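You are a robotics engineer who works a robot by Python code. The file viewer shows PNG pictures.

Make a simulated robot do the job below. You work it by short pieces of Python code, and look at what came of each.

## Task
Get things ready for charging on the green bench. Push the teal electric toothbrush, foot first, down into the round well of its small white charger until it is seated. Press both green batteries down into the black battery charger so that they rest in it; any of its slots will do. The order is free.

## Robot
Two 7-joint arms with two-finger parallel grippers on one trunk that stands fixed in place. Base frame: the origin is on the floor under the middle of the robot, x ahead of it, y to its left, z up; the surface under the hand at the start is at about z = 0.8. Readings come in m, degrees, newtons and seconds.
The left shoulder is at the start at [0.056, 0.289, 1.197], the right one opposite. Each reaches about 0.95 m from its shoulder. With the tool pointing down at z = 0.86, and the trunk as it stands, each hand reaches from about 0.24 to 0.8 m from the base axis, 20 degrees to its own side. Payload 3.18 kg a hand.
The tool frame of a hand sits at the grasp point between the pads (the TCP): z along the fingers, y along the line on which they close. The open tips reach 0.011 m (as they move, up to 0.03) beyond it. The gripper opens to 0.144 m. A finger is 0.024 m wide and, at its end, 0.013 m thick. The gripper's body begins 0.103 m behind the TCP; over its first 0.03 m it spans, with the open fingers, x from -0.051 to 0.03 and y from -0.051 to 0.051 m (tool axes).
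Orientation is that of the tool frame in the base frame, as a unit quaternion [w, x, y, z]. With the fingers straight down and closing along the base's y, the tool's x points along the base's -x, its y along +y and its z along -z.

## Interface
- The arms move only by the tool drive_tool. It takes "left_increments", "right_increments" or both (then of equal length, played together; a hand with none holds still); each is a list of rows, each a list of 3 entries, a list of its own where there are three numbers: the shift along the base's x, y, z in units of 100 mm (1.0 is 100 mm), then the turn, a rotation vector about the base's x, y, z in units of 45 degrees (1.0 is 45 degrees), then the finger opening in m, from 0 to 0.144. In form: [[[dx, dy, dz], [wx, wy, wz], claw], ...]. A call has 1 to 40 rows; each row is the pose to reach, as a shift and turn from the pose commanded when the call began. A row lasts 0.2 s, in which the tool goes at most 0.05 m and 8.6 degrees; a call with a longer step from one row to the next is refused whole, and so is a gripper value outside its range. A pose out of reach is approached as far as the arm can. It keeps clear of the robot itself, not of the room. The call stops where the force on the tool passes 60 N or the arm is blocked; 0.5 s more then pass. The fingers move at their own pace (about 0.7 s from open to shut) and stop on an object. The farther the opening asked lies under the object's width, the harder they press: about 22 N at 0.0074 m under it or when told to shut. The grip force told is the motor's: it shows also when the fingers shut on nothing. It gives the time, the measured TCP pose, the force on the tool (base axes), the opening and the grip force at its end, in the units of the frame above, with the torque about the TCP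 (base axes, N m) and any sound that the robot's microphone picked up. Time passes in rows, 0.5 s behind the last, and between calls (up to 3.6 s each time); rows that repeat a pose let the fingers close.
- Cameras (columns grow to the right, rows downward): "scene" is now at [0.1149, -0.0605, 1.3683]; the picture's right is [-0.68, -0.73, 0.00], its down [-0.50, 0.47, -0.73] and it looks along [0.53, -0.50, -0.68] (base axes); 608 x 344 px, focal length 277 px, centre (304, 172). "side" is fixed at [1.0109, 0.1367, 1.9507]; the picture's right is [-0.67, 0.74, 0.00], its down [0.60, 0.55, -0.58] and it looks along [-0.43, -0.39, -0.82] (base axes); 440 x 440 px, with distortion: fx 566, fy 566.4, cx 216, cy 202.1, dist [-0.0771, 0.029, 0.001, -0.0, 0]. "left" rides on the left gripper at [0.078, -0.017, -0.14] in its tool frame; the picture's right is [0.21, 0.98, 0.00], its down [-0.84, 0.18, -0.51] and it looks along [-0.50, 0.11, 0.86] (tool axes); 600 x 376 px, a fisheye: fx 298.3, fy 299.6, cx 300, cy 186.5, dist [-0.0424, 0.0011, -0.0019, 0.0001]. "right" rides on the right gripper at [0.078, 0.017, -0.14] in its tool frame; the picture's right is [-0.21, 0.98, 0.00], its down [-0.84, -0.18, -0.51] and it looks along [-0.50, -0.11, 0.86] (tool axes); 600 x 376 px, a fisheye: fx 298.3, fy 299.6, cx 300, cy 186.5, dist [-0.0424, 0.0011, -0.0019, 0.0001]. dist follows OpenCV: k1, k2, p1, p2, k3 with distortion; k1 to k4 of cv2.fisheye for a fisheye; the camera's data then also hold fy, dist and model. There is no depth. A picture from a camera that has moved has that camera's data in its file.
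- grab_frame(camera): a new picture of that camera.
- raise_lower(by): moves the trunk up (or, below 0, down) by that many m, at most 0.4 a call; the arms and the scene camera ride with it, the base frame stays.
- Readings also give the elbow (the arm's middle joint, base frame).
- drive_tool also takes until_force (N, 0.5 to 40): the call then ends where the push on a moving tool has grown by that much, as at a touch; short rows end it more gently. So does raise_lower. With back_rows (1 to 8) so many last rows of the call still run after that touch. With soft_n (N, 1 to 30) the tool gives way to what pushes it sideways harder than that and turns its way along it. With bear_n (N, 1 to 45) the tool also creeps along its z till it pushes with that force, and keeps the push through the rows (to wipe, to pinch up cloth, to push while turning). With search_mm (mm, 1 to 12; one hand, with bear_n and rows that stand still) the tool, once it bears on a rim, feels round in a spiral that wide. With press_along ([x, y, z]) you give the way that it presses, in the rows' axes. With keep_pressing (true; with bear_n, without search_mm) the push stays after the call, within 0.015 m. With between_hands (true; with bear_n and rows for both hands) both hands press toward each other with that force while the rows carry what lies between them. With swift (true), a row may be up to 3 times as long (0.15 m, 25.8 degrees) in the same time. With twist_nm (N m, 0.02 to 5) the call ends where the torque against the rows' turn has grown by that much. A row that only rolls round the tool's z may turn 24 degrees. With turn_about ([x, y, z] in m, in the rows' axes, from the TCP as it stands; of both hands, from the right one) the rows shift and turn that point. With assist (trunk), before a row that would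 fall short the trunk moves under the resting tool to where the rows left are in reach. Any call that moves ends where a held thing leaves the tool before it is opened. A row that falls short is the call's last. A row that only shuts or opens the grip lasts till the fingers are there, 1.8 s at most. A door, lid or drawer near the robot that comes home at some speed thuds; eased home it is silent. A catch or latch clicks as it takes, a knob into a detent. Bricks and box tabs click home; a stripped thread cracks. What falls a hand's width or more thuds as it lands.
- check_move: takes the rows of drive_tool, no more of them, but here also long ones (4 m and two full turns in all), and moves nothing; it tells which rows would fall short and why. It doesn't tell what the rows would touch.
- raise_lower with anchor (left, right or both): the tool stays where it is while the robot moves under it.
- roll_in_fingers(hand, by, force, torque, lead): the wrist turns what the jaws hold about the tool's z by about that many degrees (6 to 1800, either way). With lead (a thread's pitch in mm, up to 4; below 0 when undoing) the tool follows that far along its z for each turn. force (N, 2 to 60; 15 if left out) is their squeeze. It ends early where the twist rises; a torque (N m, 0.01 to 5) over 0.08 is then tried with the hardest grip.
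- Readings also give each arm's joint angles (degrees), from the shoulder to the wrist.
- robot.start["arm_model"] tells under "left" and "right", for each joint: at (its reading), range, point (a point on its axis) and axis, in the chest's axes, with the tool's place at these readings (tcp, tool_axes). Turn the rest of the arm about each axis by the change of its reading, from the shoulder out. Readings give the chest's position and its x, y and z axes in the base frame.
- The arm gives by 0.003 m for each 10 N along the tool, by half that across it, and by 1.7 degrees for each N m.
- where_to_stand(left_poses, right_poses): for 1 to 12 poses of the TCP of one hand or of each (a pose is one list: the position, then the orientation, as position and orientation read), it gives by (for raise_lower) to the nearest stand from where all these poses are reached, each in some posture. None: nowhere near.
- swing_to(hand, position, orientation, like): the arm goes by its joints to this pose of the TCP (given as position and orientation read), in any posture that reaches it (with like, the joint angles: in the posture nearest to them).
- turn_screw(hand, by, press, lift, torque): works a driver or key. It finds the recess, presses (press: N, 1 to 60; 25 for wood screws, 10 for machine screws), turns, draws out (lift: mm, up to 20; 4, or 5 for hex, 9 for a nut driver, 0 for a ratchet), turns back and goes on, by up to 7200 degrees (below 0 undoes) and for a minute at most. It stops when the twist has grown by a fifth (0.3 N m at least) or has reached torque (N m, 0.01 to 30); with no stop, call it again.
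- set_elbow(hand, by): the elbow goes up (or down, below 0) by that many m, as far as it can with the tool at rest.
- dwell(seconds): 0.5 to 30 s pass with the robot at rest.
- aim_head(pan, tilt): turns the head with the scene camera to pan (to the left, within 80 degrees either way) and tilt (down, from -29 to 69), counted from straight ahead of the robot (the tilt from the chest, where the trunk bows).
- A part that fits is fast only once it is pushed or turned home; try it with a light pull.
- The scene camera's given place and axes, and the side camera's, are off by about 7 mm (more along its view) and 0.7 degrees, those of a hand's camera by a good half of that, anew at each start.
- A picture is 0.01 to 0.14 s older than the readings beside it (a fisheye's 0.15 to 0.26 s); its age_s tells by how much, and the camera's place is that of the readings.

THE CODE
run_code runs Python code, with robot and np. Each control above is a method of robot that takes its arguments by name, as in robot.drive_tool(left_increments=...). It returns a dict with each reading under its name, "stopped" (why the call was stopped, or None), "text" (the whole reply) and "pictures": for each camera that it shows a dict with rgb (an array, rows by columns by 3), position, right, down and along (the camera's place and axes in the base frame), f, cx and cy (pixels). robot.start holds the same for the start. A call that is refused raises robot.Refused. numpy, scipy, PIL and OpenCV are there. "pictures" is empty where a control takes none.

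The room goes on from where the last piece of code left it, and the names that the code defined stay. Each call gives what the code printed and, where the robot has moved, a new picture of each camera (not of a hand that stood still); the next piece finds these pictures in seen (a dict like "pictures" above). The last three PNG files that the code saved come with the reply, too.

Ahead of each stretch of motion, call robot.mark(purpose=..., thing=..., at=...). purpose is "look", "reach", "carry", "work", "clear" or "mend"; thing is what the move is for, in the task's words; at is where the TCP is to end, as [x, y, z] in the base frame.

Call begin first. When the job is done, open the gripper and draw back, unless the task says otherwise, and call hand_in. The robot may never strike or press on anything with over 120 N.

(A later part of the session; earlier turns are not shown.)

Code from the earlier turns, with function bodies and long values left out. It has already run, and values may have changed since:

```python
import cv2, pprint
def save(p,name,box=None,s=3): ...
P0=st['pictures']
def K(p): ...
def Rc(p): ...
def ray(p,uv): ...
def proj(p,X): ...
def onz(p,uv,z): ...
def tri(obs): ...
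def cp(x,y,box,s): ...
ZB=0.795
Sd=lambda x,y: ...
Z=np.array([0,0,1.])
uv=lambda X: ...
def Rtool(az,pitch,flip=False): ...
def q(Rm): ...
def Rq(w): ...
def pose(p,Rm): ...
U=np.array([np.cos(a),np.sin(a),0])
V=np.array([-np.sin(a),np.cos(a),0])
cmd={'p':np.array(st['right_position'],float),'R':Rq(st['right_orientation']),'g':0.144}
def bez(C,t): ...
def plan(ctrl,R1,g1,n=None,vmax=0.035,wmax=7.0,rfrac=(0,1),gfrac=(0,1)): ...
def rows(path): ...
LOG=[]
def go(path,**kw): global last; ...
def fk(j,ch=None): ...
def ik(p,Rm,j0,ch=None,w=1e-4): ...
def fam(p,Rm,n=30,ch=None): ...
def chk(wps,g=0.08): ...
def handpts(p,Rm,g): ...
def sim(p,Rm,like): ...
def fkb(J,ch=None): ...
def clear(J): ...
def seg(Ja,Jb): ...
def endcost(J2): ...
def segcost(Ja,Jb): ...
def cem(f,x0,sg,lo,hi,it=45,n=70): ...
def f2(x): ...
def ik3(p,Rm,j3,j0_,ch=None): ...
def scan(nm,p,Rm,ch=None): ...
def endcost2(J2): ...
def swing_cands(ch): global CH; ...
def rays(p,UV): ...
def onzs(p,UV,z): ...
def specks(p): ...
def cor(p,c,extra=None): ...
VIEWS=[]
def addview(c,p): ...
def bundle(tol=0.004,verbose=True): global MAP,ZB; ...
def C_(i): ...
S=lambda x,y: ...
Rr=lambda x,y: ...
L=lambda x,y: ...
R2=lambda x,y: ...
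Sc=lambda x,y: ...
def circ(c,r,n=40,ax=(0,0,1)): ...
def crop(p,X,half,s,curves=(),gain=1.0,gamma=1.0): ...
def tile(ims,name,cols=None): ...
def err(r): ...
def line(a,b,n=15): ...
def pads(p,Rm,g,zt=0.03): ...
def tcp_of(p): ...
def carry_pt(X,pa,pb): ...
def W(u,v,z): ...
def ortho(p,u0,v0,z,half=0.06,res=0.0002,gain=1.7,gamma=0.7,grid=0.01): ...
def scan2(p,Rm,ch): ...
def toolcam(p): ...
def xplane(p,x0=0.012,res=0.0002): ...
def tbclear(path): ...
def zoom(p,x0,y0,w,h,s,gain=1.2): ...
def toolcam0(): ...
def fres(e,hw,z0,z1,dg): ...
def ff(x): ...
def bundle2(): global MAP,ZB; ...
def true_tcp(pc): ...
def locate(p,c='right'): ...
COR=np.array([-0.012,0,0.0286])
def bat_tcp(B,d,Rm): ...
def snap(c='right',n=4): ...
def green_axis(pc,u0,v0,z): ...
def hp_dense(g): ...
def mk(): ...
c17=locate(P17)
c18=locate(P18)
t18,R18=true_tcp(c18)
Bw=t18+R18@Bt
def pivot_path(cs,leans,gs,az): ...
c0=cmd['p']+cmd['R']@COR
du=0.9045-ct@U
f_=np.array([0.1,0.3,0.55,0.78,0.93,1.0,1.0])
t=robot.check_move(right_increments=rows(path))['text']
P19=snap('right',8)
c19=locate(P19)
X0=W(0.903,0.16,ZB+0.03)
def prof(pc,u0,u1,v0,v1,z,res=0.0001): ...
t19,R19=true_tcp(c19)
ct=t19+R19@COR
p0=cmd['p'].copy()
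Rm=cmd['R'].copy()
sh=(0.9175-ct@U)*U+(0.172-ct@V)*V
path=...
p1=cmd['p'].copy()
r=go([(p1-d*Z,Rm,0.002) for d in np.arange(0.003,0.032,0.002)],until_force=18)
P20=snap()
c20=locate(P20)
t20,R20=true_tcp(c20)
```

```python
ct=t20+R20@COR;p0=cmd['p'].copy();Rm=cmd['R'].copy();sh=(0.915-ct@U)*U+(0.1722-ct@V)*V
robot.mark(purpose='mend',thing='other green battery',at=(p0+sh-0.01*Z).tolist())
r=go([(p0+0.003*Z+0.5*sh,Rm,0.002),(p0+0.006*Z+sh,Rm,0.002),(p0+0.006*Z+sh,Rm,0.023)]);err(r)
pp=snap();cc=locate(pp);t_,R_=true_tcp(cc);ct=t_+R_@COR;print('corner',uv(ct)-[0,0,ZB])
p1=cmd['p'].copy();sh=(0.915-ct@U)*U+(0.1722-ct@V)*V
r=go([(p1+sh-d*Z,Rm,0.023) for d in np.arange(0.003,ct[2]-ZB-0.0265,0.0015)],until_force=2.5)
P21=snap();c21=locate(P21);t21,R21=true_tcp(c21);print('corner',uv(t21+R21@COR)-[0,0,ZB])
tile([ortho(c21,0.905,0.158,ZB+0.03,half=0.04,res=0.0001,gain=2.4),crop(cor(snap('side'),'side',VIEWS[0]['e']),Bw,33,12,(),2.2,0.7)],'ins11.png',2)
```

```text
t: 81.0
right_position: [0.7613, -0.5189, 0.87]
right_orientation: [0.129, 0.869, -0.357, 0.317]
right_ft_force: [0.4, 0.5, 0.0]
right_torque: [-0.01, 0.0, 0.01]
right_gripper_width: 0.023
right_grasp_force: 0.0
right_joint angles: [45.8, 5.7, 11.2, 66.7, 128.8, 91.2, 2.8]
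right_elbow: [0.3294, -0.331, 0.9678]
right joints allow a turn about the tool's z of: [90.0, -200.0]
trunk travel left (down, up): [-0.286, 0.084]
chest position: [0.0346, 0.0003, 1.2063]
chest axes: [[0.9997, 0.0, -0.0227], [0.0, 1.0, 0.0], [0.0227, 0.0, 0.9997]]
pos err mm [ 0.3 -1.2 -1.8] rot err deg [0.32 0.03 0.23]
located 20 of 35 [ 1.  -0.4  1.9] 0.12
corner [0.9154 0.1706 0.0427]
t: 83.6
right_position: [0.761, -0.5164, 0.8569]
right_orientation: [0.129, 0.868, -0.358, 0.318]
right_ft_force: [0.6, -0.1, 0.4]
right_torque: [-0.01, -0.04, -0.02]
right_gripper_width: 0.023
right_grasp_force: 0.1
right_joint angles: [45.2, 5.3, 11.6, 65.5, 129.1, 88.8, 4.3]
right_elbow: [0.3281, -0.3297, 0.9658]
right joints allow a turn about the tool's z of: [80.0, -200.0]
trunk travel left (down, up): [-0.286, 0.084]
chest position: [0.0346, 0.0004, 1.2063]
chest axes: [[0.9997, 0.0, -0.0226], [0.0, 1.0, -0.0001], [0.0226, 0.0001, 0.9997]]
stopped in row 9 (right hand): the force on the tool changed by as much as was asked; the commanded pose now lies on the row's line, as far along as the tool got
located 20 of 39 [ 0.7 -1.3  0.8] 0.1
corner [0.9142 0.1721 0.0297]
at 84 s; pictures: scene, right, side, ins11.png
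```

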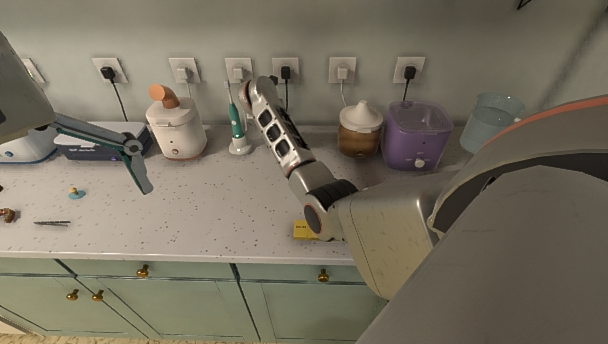

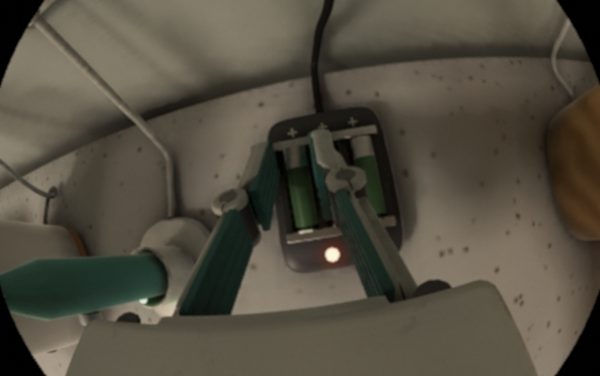

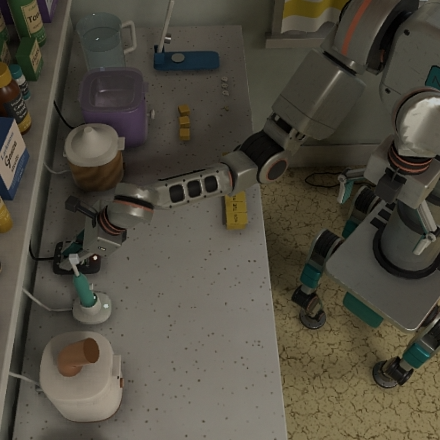

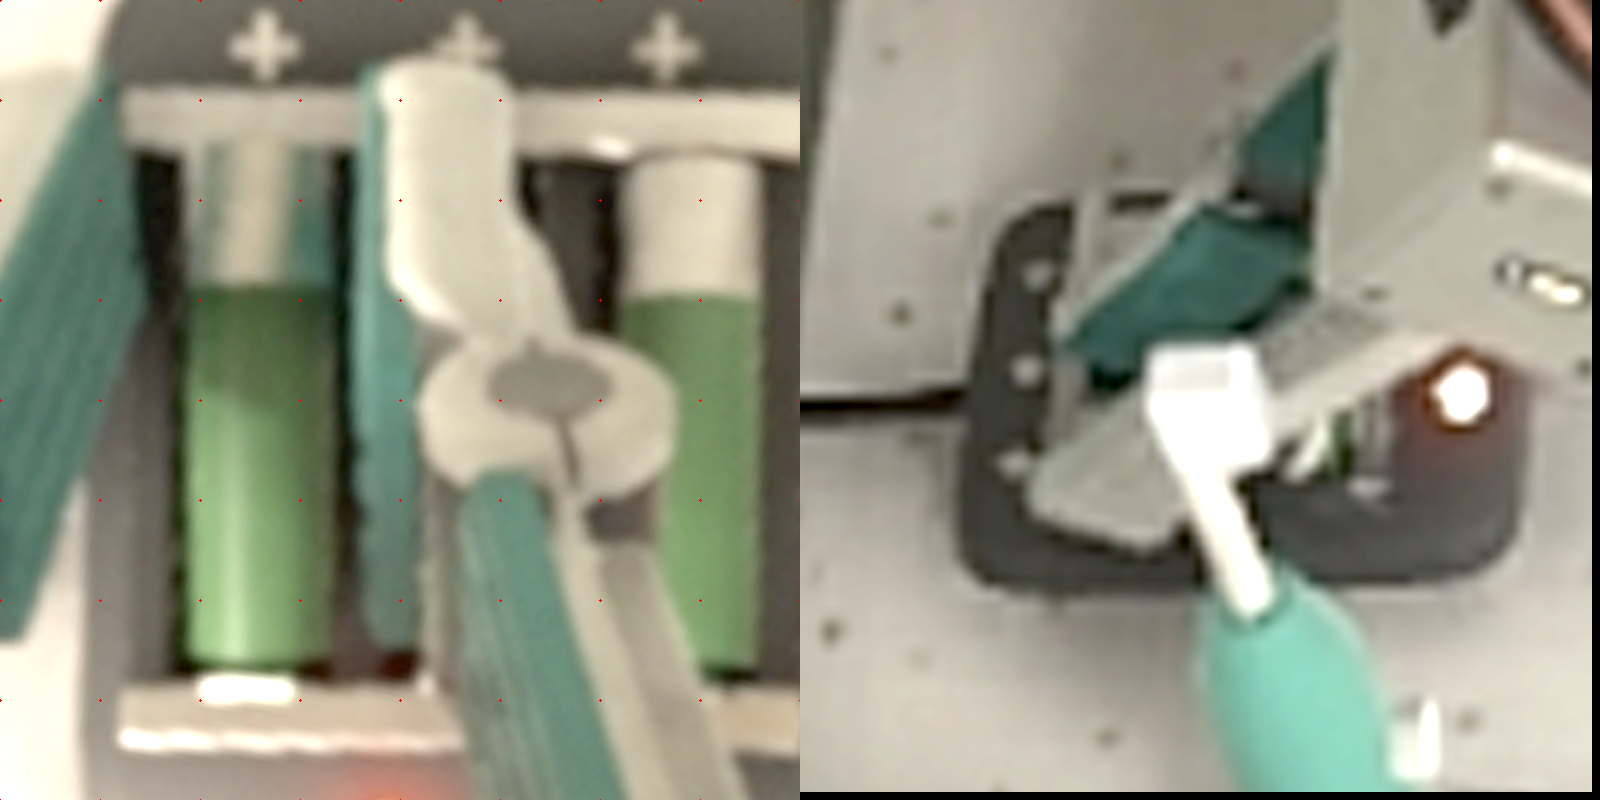

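```python
r=go([(cmd['p'].copy(),cmd['R'].copy(),0.004)])
if 0.0105<r['right_gripper_width']<0.016:
    cg=locate(snap());tg,Rg_=true_tcp(cg);print('corner',uv(tg+Rg_@COR)-[0,0,ZB])
    PLt=Rg_.T@(W(0.9283,0.172,ZB+0.0326)-tg);MIt=Rg_.T@(W(0.8788,0.172,ZB+0.0265)-tg);PLt[1]=MIt[1]=0
    c0=cmd['p']+cmd['R']@COR
    path=pivot_path([c0+dz*Z+du*U for dz,du in[(.003,0),(.007,0),(.010,-.0005),(.012,-.0015),(.012,-.003),(.012,-.004),(.011,-.004)]],[39.5,37,33,28.5,24.5,21.5,20],[0.004]*7,-45.2)
    r=go(path);err(r)
    P22=snap();c22=locate(P22);t22,R22=true_tcp(c22);print('corner',uv(t22+R22@COR)-[0,0,ZB],'plus',uv(t22+R22@PLt)-[0,0,ZB],'minus',uv(t22+R22@MIt)-[0,0,ZB],'cam',uv(c22['position']))
    ax=R22@(PLt-MIt);ax/=np.linalg.norm(ax);cs=[circ(t22+R22@X,0.007,20,ax) for X in(PLt,MIt)]
    tile([ortho(c22,0.905,0.158,ZB+0.03,half=0.04,res=0.0001,gain=2.4),crop(cor(snap('side'),'side',VIEWS[0]['e']),Bw,33,12,cs,2.2,0.7),crop(c22,Bw,57,7,cs,2.4,.8),crop(cg,Bw,57,7,(),2.4,.8)],'ins12.png',2)
```

```text
t: 84.4
right_position: [0.7609, -0.5164, 0.857]
right_orientation: [0.13, 0.869, -0.358, 0.317]
right_ft_force: [-0.2, -0.6, 0.5]
right_mean force: [-0.14, -0.46, 0.56]
right_torque: [0.03, -0.03, -0.02]
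right_gripper_width: 0.0138
right_grasp_force: 20.9
right_joint angles: [45.2, 5.3, 11.6, 65.6, 129.1, 88.9, 4.3]
right_elbow: [0.3281, -0.3297, 0.9658]
right joints allow a turn about the tool's z of: [80.0, -200.0]
trunk travel left (down, up): [-0.286, 0.084]
chest position: [0.0346, 0.0003, 1.2063]
chest axes: [[0.9997, 0.0, -0.0227], [0.0, 1.0, 0.0], [0.0227, 0.0, 0.9997]]
located 20 of 40 [ 0.7 -1.5  0.6] 0.12
corner [0.9141 0.1721 0.0298]
t: 86.3
right_position: [0.767, -0.5203, 0.8694]
right_orientation: [0.069, 0.91, -0.377, 0.157]
right_ft_force: [0.0, 0.0, -0.6]
right_torque: [0.03, 0.01, -0.01]
right_gripper_width: 0.0138
right_grasp_force: 20.8
right_joint angles: [64.7, 10.5, 14.7, 37.3, 130.9, 100.5, -3.8]
right_elbow: [0.3876, -0.3626, 1.0717]
right joints allow a turn about the tool's z of: [180.0, -180.0]
trunk travel left (down, up): [-0.286, 0.084]
chest position: [0.0347, 0.0002, 1.2063]
chest axes: [[0.9997, 0.0, -0.0227], [0.0, 1.0, 0.0001], [0.0227, -0.0001, 0.9997]]
pos err mm [1.1 0.8 0.1] rot err deg [-0.11  0.47  0.12]
located 36 of 52 [ 1.2 -0.8  1.9] 0.1
corner [0.9111 0.1727 0.0411] plus [0.9254 0.1726 0.0387] minus [0.8768 0.1731 0.0502] cam [0.9343 0.1547 1.0255]
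at 86 s; pictures: scene, right, side, ins12.png
```

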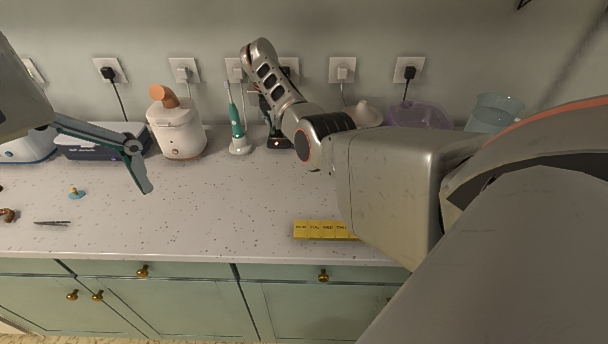

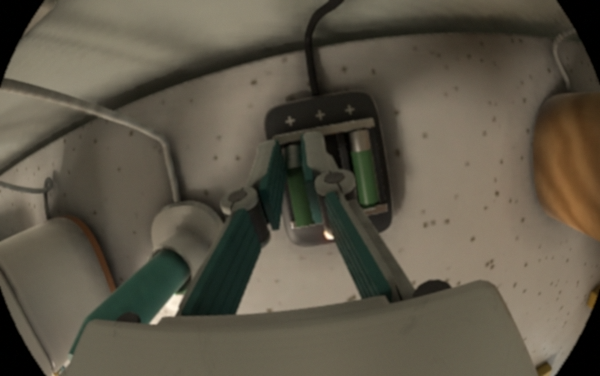

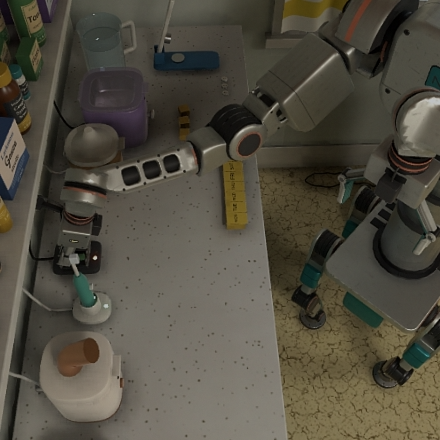

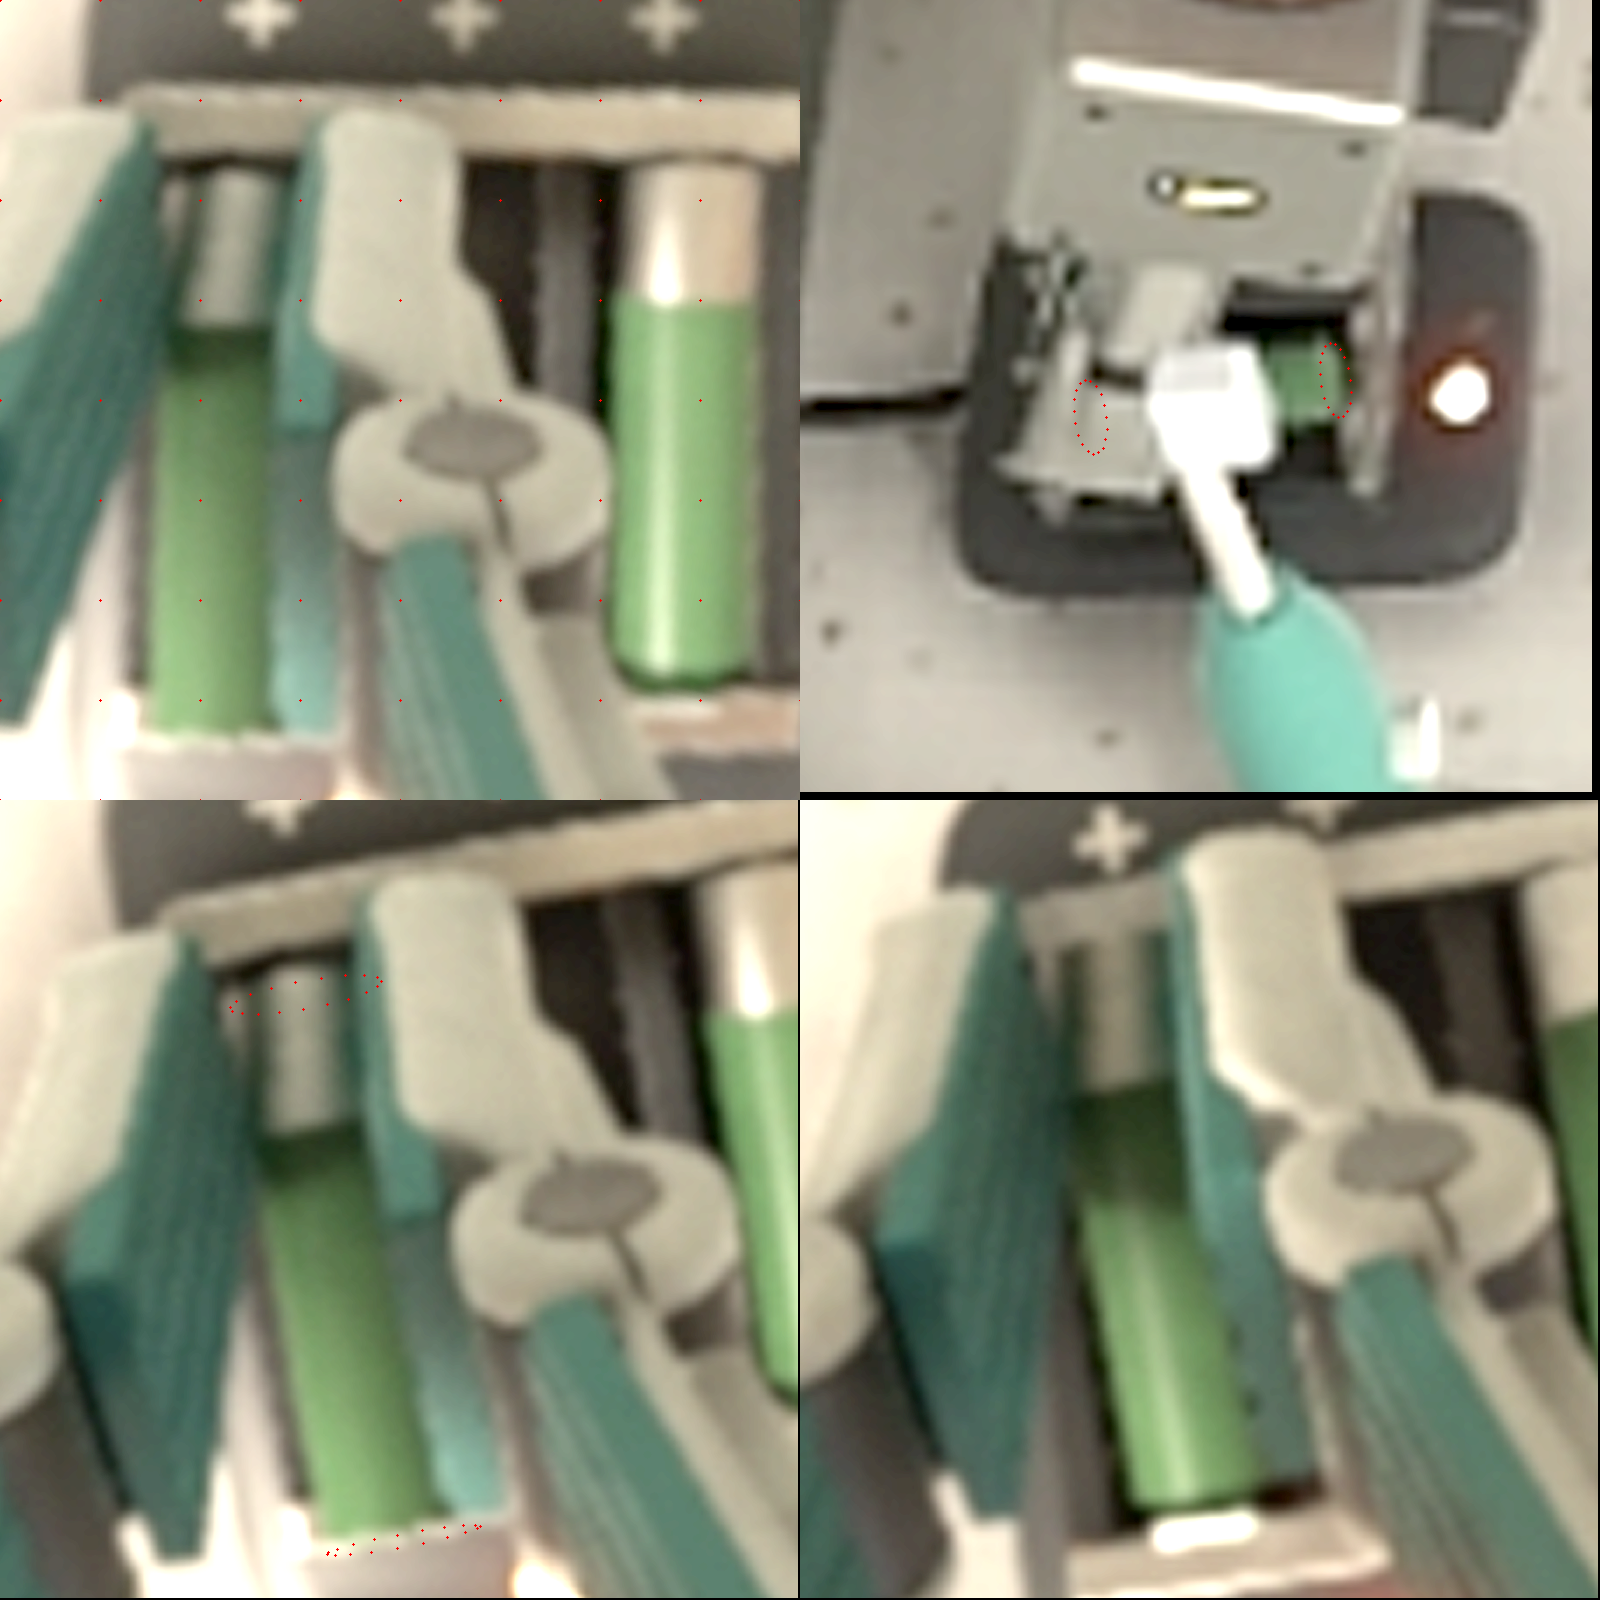

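```python
p0=cmd['p'].copy();Rm=cmd['R'].copy()
robot.mark(purpose='mend',thing='other green battery',at=(p0+0.002*U-0.0115*Z).tolist())
path=[(p0+a_*U-d*Z,Rm,0.004) for a_,d in [(-.0005,.002),(-.0007,.004),(-.0007,.006),(-.0005,.008),(.0008,.009),(.002,.010),(.002,.0115),(.002,.013),(.002,.0145)]]
r=go(path,until_force=4)
P23=snap();c23=locate(P23);t23,R23=true_tcp(c23);print('corner',uv(t23+R23@COR)-[0,0,ZB],'plus',uv(t23+R23@PLt)-[0,0,ZB],'minus',uv(t23+R23@MIt)-[0,0,ZB])
ax=R23@(PLt-MIt);ax/=np.linalg.norm(ax);cs=[circ(t23+R23@X,0.007,20,ax) for X in(PLt,MIt)]
tile([ortho(c23,0.905,0.158,ZB+0.03,half=0.04,res=0.0001,gain=2.4),crop(cor(snap('side'),'side',VIEWS[0]['e']),Bw,33,12,cs,2.2,0.7)],'ins13.png',2)
```

```text
t: 89.0
right_position: [0.7687, -0.5226, 0.8573]
right_orientation: [0.068, 0.91, -0.377, 0.157]
right_ft_force: [0.2, -0.8, 0.9]
right_torque: [-0.01, -0.04, -0.01]
right_gripper_width: 0.0138
right_grasp_force: 20.4
right_joint angles: [64.8, 10.5, 15.7, 35.2, 131.3, 97.6, -2.4]
right_elbow: [0.3871, -0.3616, 1.072]
right joints allow a turn about the tool's z of: [180.0, -180.0]
trunk travel left (down, up): [-0.286, 0.084]
chest position: [0.0346, 0.0003, 1.2062]
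chest axes: [[0.9997, 0.0, -0.0227], [0.0, 1.0, 0.0], [0.0227, 0.0, 0.9997]]
stopped in row 9 (right hand): the force on the tool changed by as much as was asked; the commanded pose now lies on the row's line, as far along as the tool got
located 33 of 52 [ 0.8 -1.5 -0.1] 0.1
corner [0.9129 0.1724 0.0296] plus [0.9273 0.1723 0.0272] minus [0.8788 0.1727 0.0388]
at 89 s; pictures: scene, right, side, ins13.png
```

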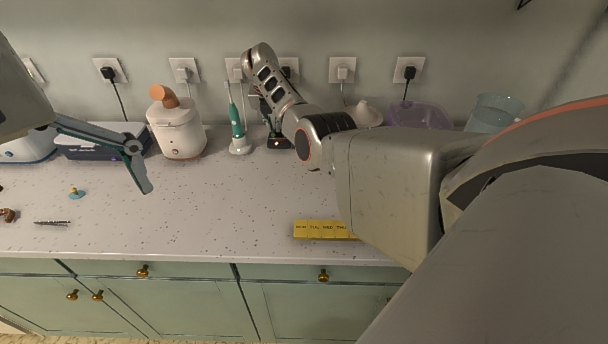

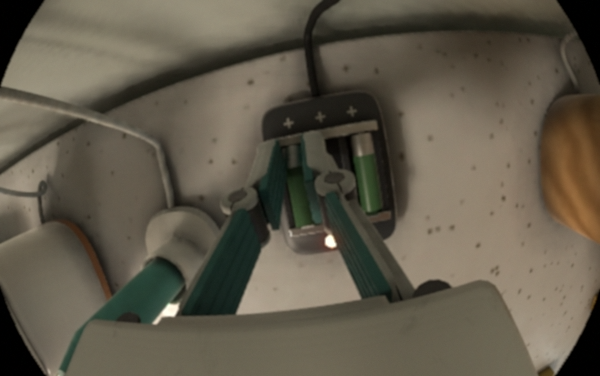

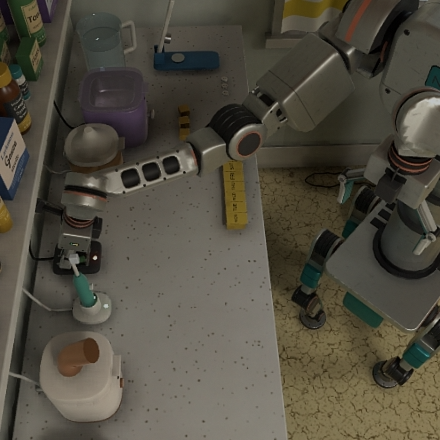

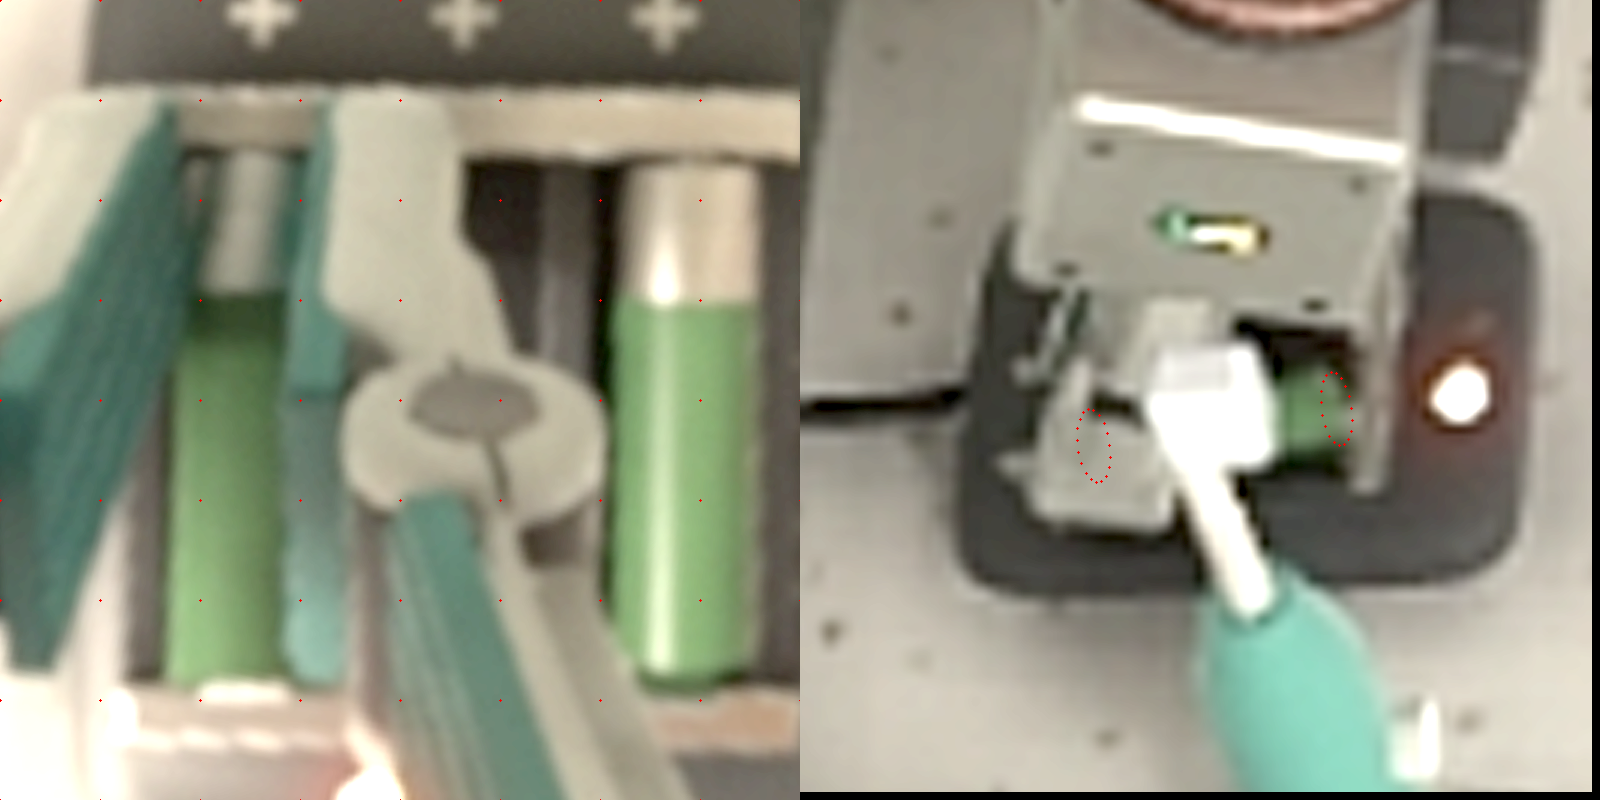

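```python
p0=cmd['p'].copy();Rm=cmd['R'].copy()
robot.mark(purpose='work',thing='other green battery',at=(p0-0.016*U+0.005*Z).tolist())
path=[(p0,Rm,0.021)]+[(p0+d*Z-a_*U,Rm,0.021) for d,a_ in ((0.005,0),(0.012,0.003),(0.018,0.008),(0.022,0.014),(0.023,0.017))]
path+=[(path[-1][0],Rm,0.002)]
r=go(path);err(r)
P24=snap();c24=locate(P24);t24,R24=true_tcp(c24);print('corner',uv(t24+R24@COR)-[0,0,ZB])
tile([ortho(c24,0.905,0.158,ZB+0.03,half=0.04,res=0.0001,gain=2.4),crop(cor(snap('side'),'side',VIEWS[0]['e']),Bw,33,12,cs,2.2,0.7)],'ins14.png',2)
```

```text
t: 91.4
right_position: [0.7559, -0.51, 0.8808]
right_orientation: [0.069, 0.91, -0.377, 0.158]
right_ft_force: [-0.2, 0.9, 0.3]
right_torque: [-0.02, -0.01, -0.01]
right_gripper_width: 0.0001
right_grasp_force: 15.7
right_joint angles: [61.1, 9.3, 13.8, 46.6, 128.3, 108.1, -7.9]
right_elbow: [0.3787, -0.3549, 1.0529]
right joints allow a turn about the tool's z of: [180.0, -180.0]
trunk travel left (down, up): [-0.286, 0.084]
chest position: [0.0346, 0.0003, 1.2063]
chest axes: [[0.9997, 0.0, -0.0227], [0.0, 1.0, 0.0], [0.0227, 0.0, 0.9997]]
pos err mm [-0.8  0.6  0.5] rot err deg [-0.15 -0.06 -0.01]
located 40 of 61 [ 1.2 -1.8 -0.3] 0.09
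corner [0.8953 0.173  0.0531]
at 91 s; pictures: scene, right, side, ins14.png
```

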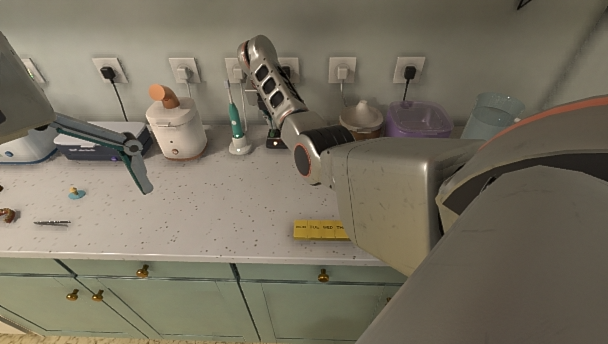

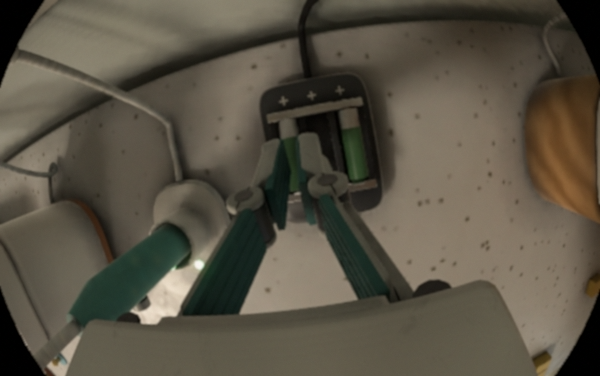

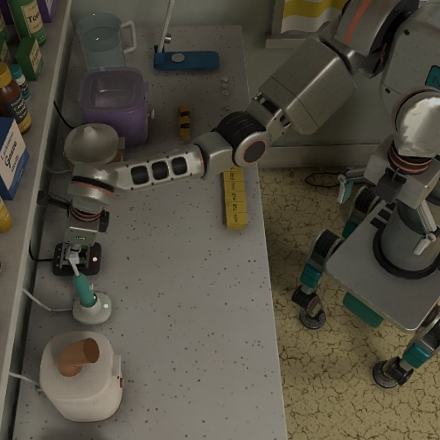

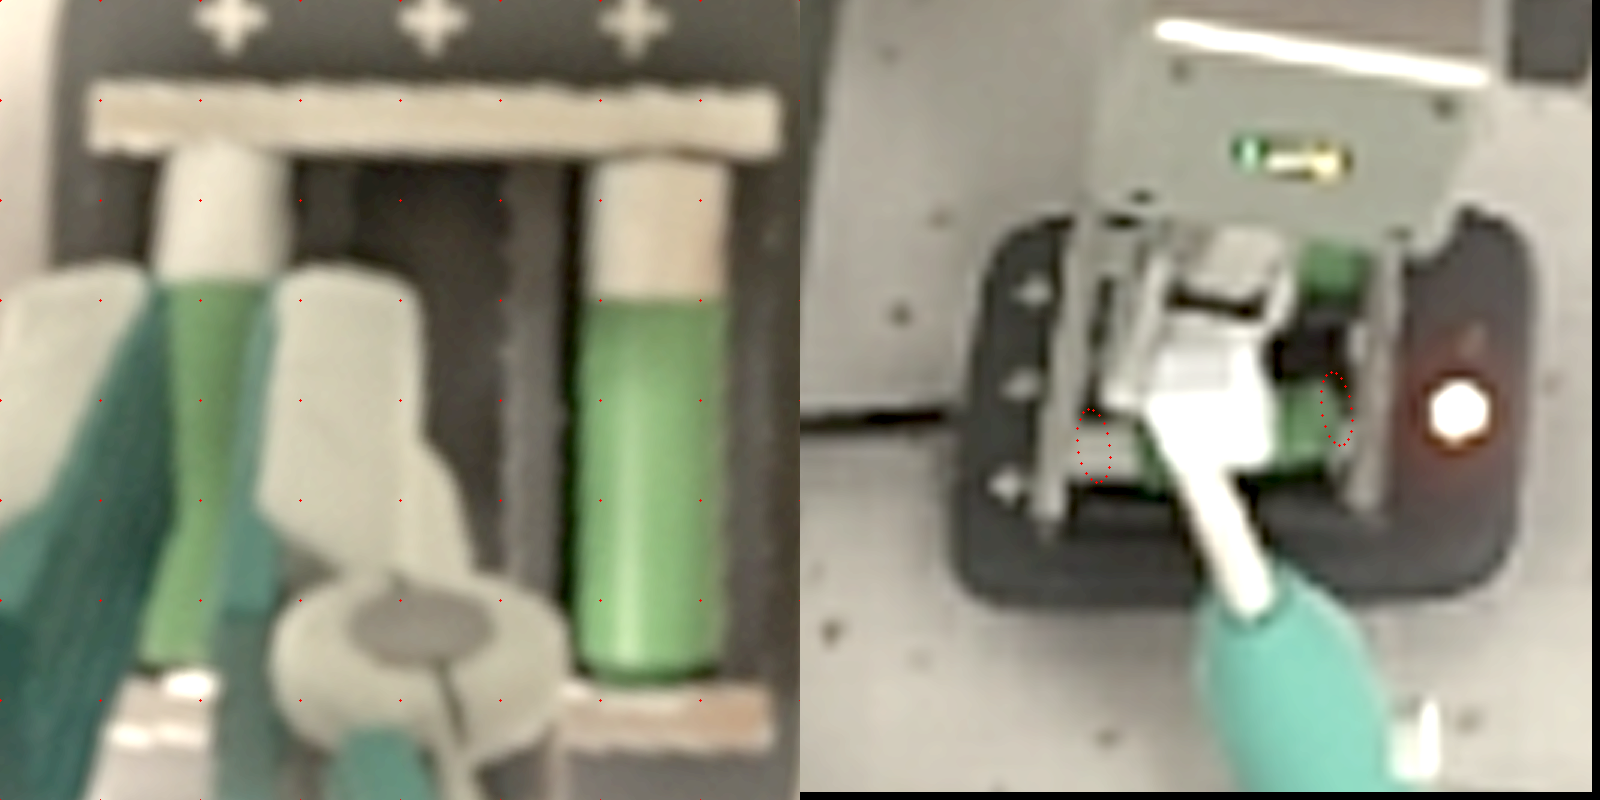

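```python
p0=cmd['p'].copy();sh=0.0026*V
path=[(p0+0.6*sh-0.003*Z,Rm,0.002)]+[(p0+sh-d*Z,Rm,0.002) for d in np.arange(0.006,0.037,0.002)]
r=go(path,until_force=18)
P25=snap();c25=locate(P25);t25,R25=true_tcp(c25);print('corner',uv(t25+R25@[-.012,0,.027])-[0,0,ZB])
tile([ortho(c25,0.895,0.16,ZB+0.03,half=0.05,res=0.000125,gain=2.2),crop(cor(snap('side'),'side',VIEWS[0]['e']),Bw,33,12,(),2.2,0.7)],'ins15.png',2)
```

```text
t: 95.2
right_position: [0.7584, -0.5082, 0.8617]
right_orientation: [0.067, 0.909, -0.378, 0.161]
right_ft_force: [0.0, -0.2, 3.2]
right_torque: [0.04, -0.01, 0.02]
right_gripper_width: 0.0001
right_grasp_force: 15.1
right_joint angles: [60.7, 8.7, 15.6, 44.5, 129.0, 103.7, -5.6]
right_elbow: [0.3784, -0.3496, 1.0479]
right joints allow a turn about the tool's z of: [180.0, -180.0]
trunk travel left (down, up): [-0.286, 0.084]
chest position: [0.0343, 0.0006, 1.2061]
chest axes: [[0.9997, 0.0, -0.0225], [0.0, 1.0, -0.0003], [0.0225, 0.0003, 0.9997]]
stopped in row 16 (right hand): the force on the tool changed by as much as was asked; the commanded pose now lies on the row's line, as far along as the tool got
located 38 of 56 [ 0.6 -0.3  0.8] 0.09
corner [0.8959 0.1757 0.0356]
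at 95 s; pictures: scene, right, side, ins15.png
```

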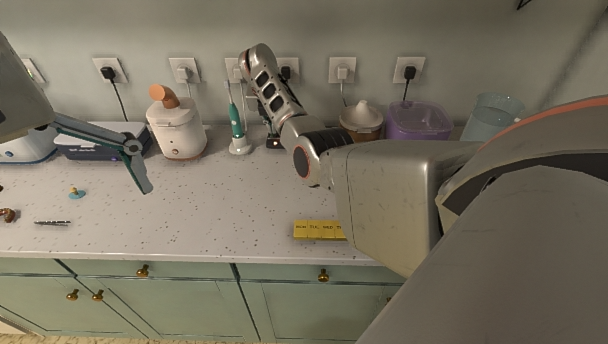

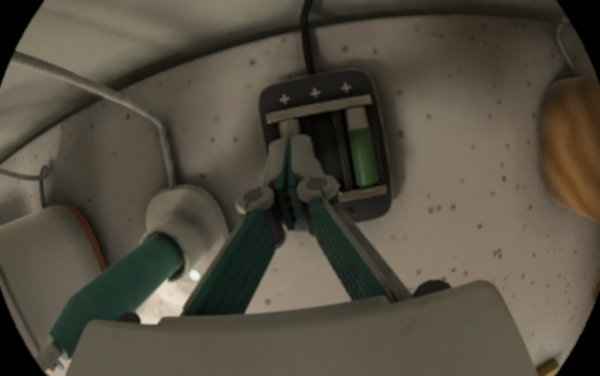

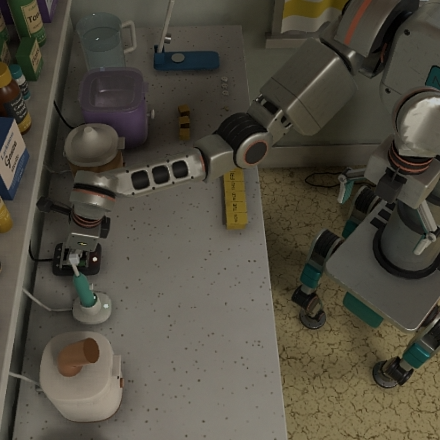

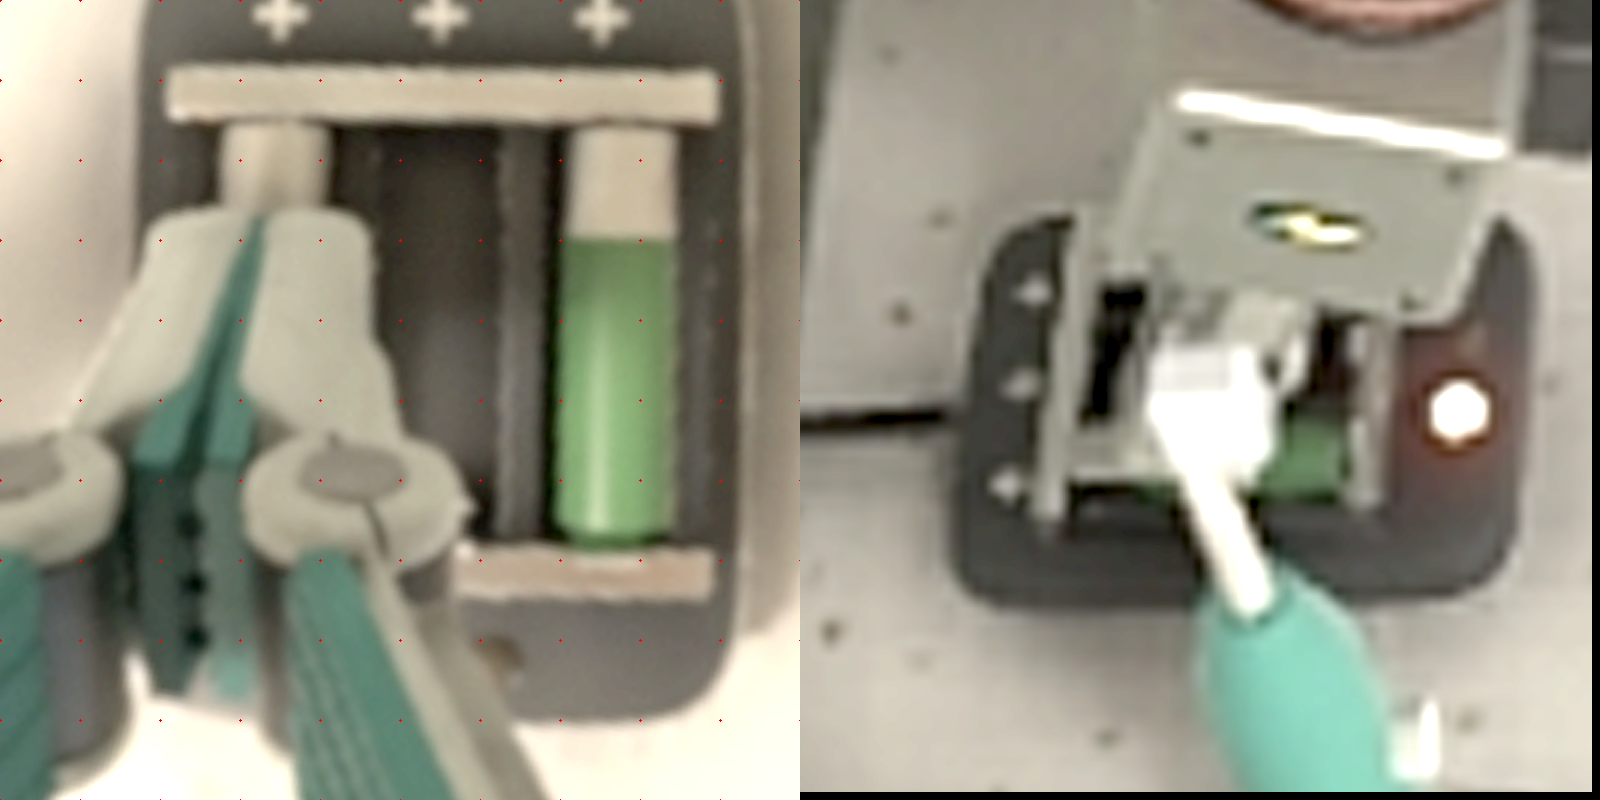

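```python
p0=cmd['p'].copy();T=p0+0.10*Z-0.085*U-0.04*V
path=plan([p0+0.06*Z-0.01*V,T],cmd['R'],0.09,vmax=0.025,gfrac=(0.15,0.8))
t=robot.check_move(right_increments=rows(path))['text'];print(tbclear(path),t)
if 'every row' in t:
    robot.mark(purpose='clear',thing='black battery charger',at=T.tolist())
    r=go(path);err(r)
    P26=snap('right',8);c26=locate(P26);sd_=cor(snap('side',8),'side',VIEWS[0]['e'])
    print(uv(c26['position']))
    tile([ortho(c26,0.895,0.155,ZB+0.03,half=0.05,res=0.000125,gain=1.6),crop(sd_,W(.88,.22,.85),50,8,(),2.0,0.8)],'fin1.png',2)
```

```text
[0.038, 0.042, 0.048, 0.055, 0.054, 0.057, 0.067, 0.074] every row is in reach
t: 97.4
right_position: [0.6701, -0.4758, 0.9608]
right_orientation: [0.069, 0.91, -0.377, 0.161]
right_ft_force: [-0.1, -0.3, 0.7]
right_torque: [-0.02, 0.0, -0.01]
right_gripper_width: 0.0903
right_grasp_force: 0.0
right_joint angles: [50.0, 15.5, 1.2, 82.1, 112.0, 154.7, -33.3]
right_elbow: [0.3394, -0.3882, 0.9984]
right joints allow a turn about the tool's z of: [210.0, -180.0]
trunk travel left (down, up): [-0.286, 0.084]
chest position: [0.0347, 0.0003, 1.2066]
chest axes: [[0.9997, 0.0, -0.0225], [0.0, 1.0, 0.0], [0.0225, 0.0, 0.9997]]
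pos err mm [ 0.1  0.6 -0.9] rot err deg [-0.22  0.11  0.11]
located 69 of 87 [ 1.5 -0.7  0.7] 0.07
[0.8332 0.1174 1.1177]
at 97 s; pictures: scene, right, side, fin1.png
```

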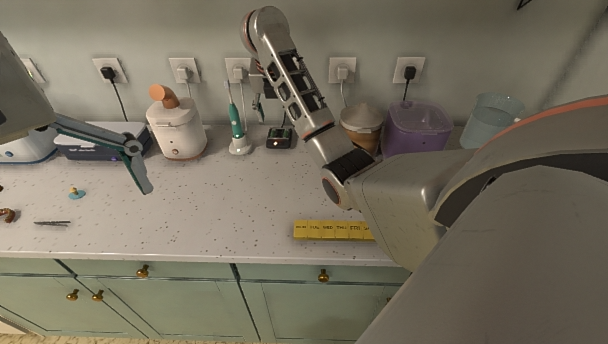

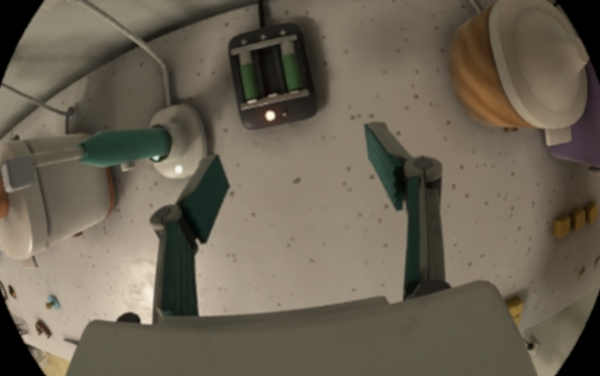

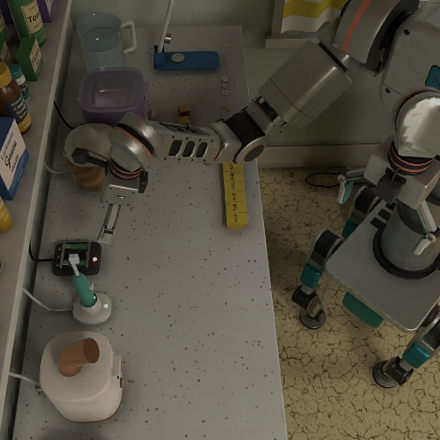

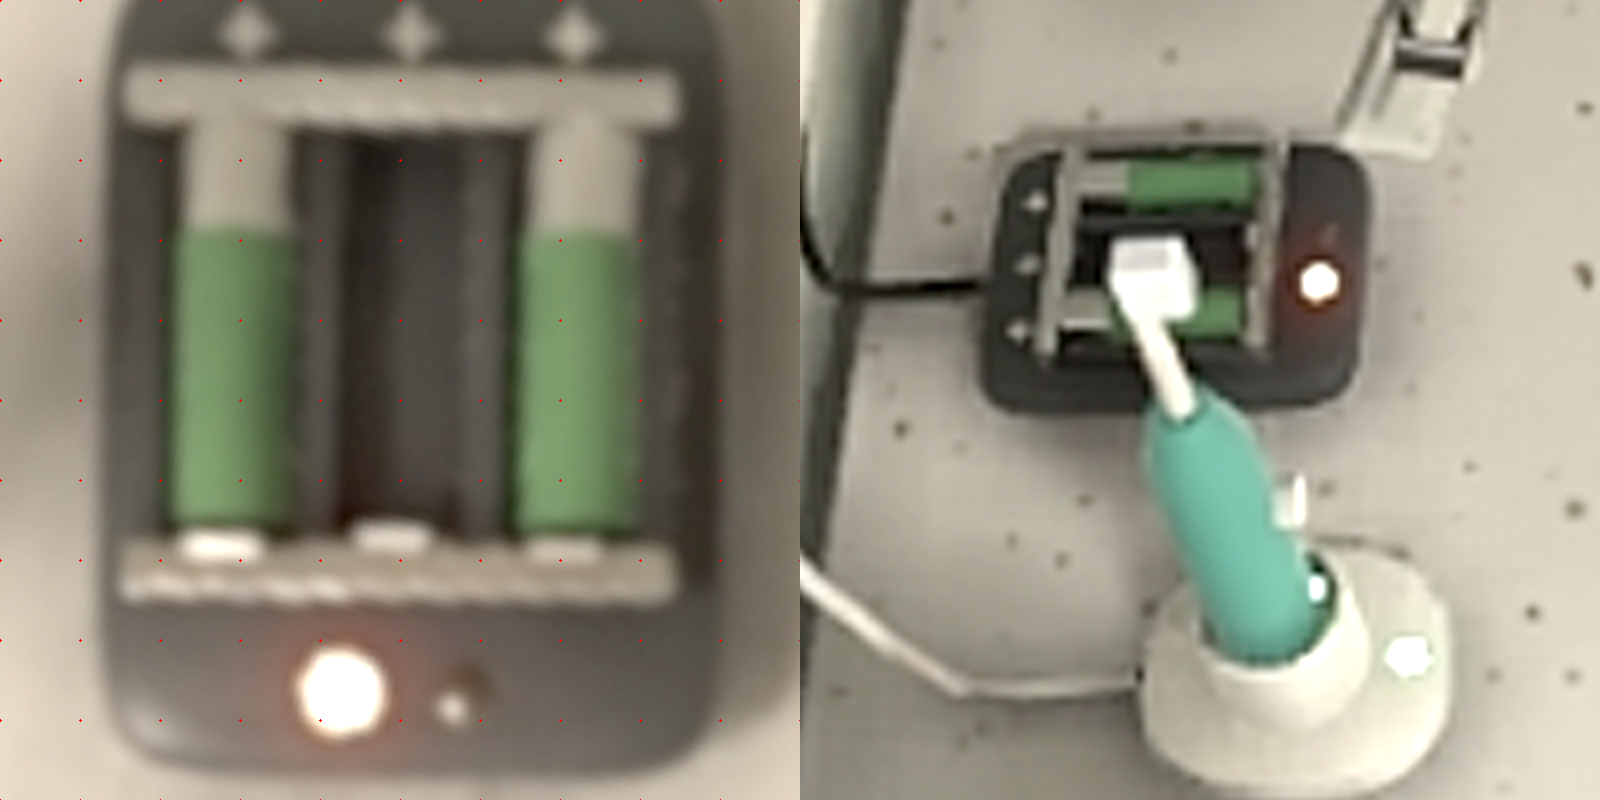

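```python
a_=P0['side']['rgb'];b_=sd_['rgb']
tile([cv2.resize(np.clip(x*1.5,0,255).astype(np.uint8),None,fx=1.5,fy=1.5) for x in (a_,b_,np.abs(a_.astype(float)-b_)*2)],'fin2.png')
print([l for r_ in LOG for l in r_['text'].split('\n') if 'sound' in l.lower() or 'hear' in l.lower()])
```

```text
[]
at 97 s; pictures: fin2.png
```

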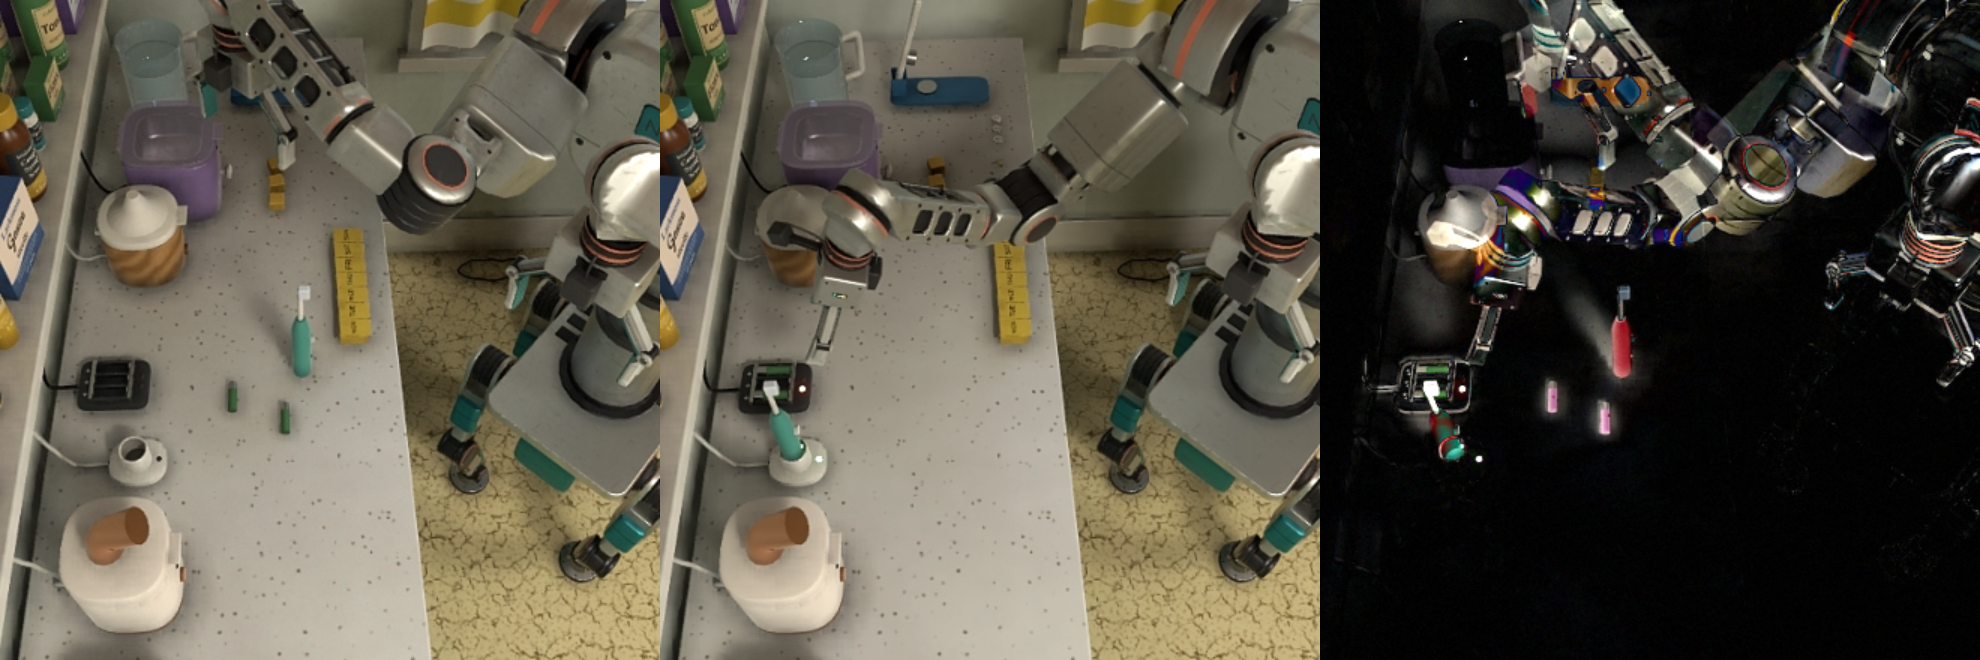

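Request:
hand_in()

```text
Handed in.
```

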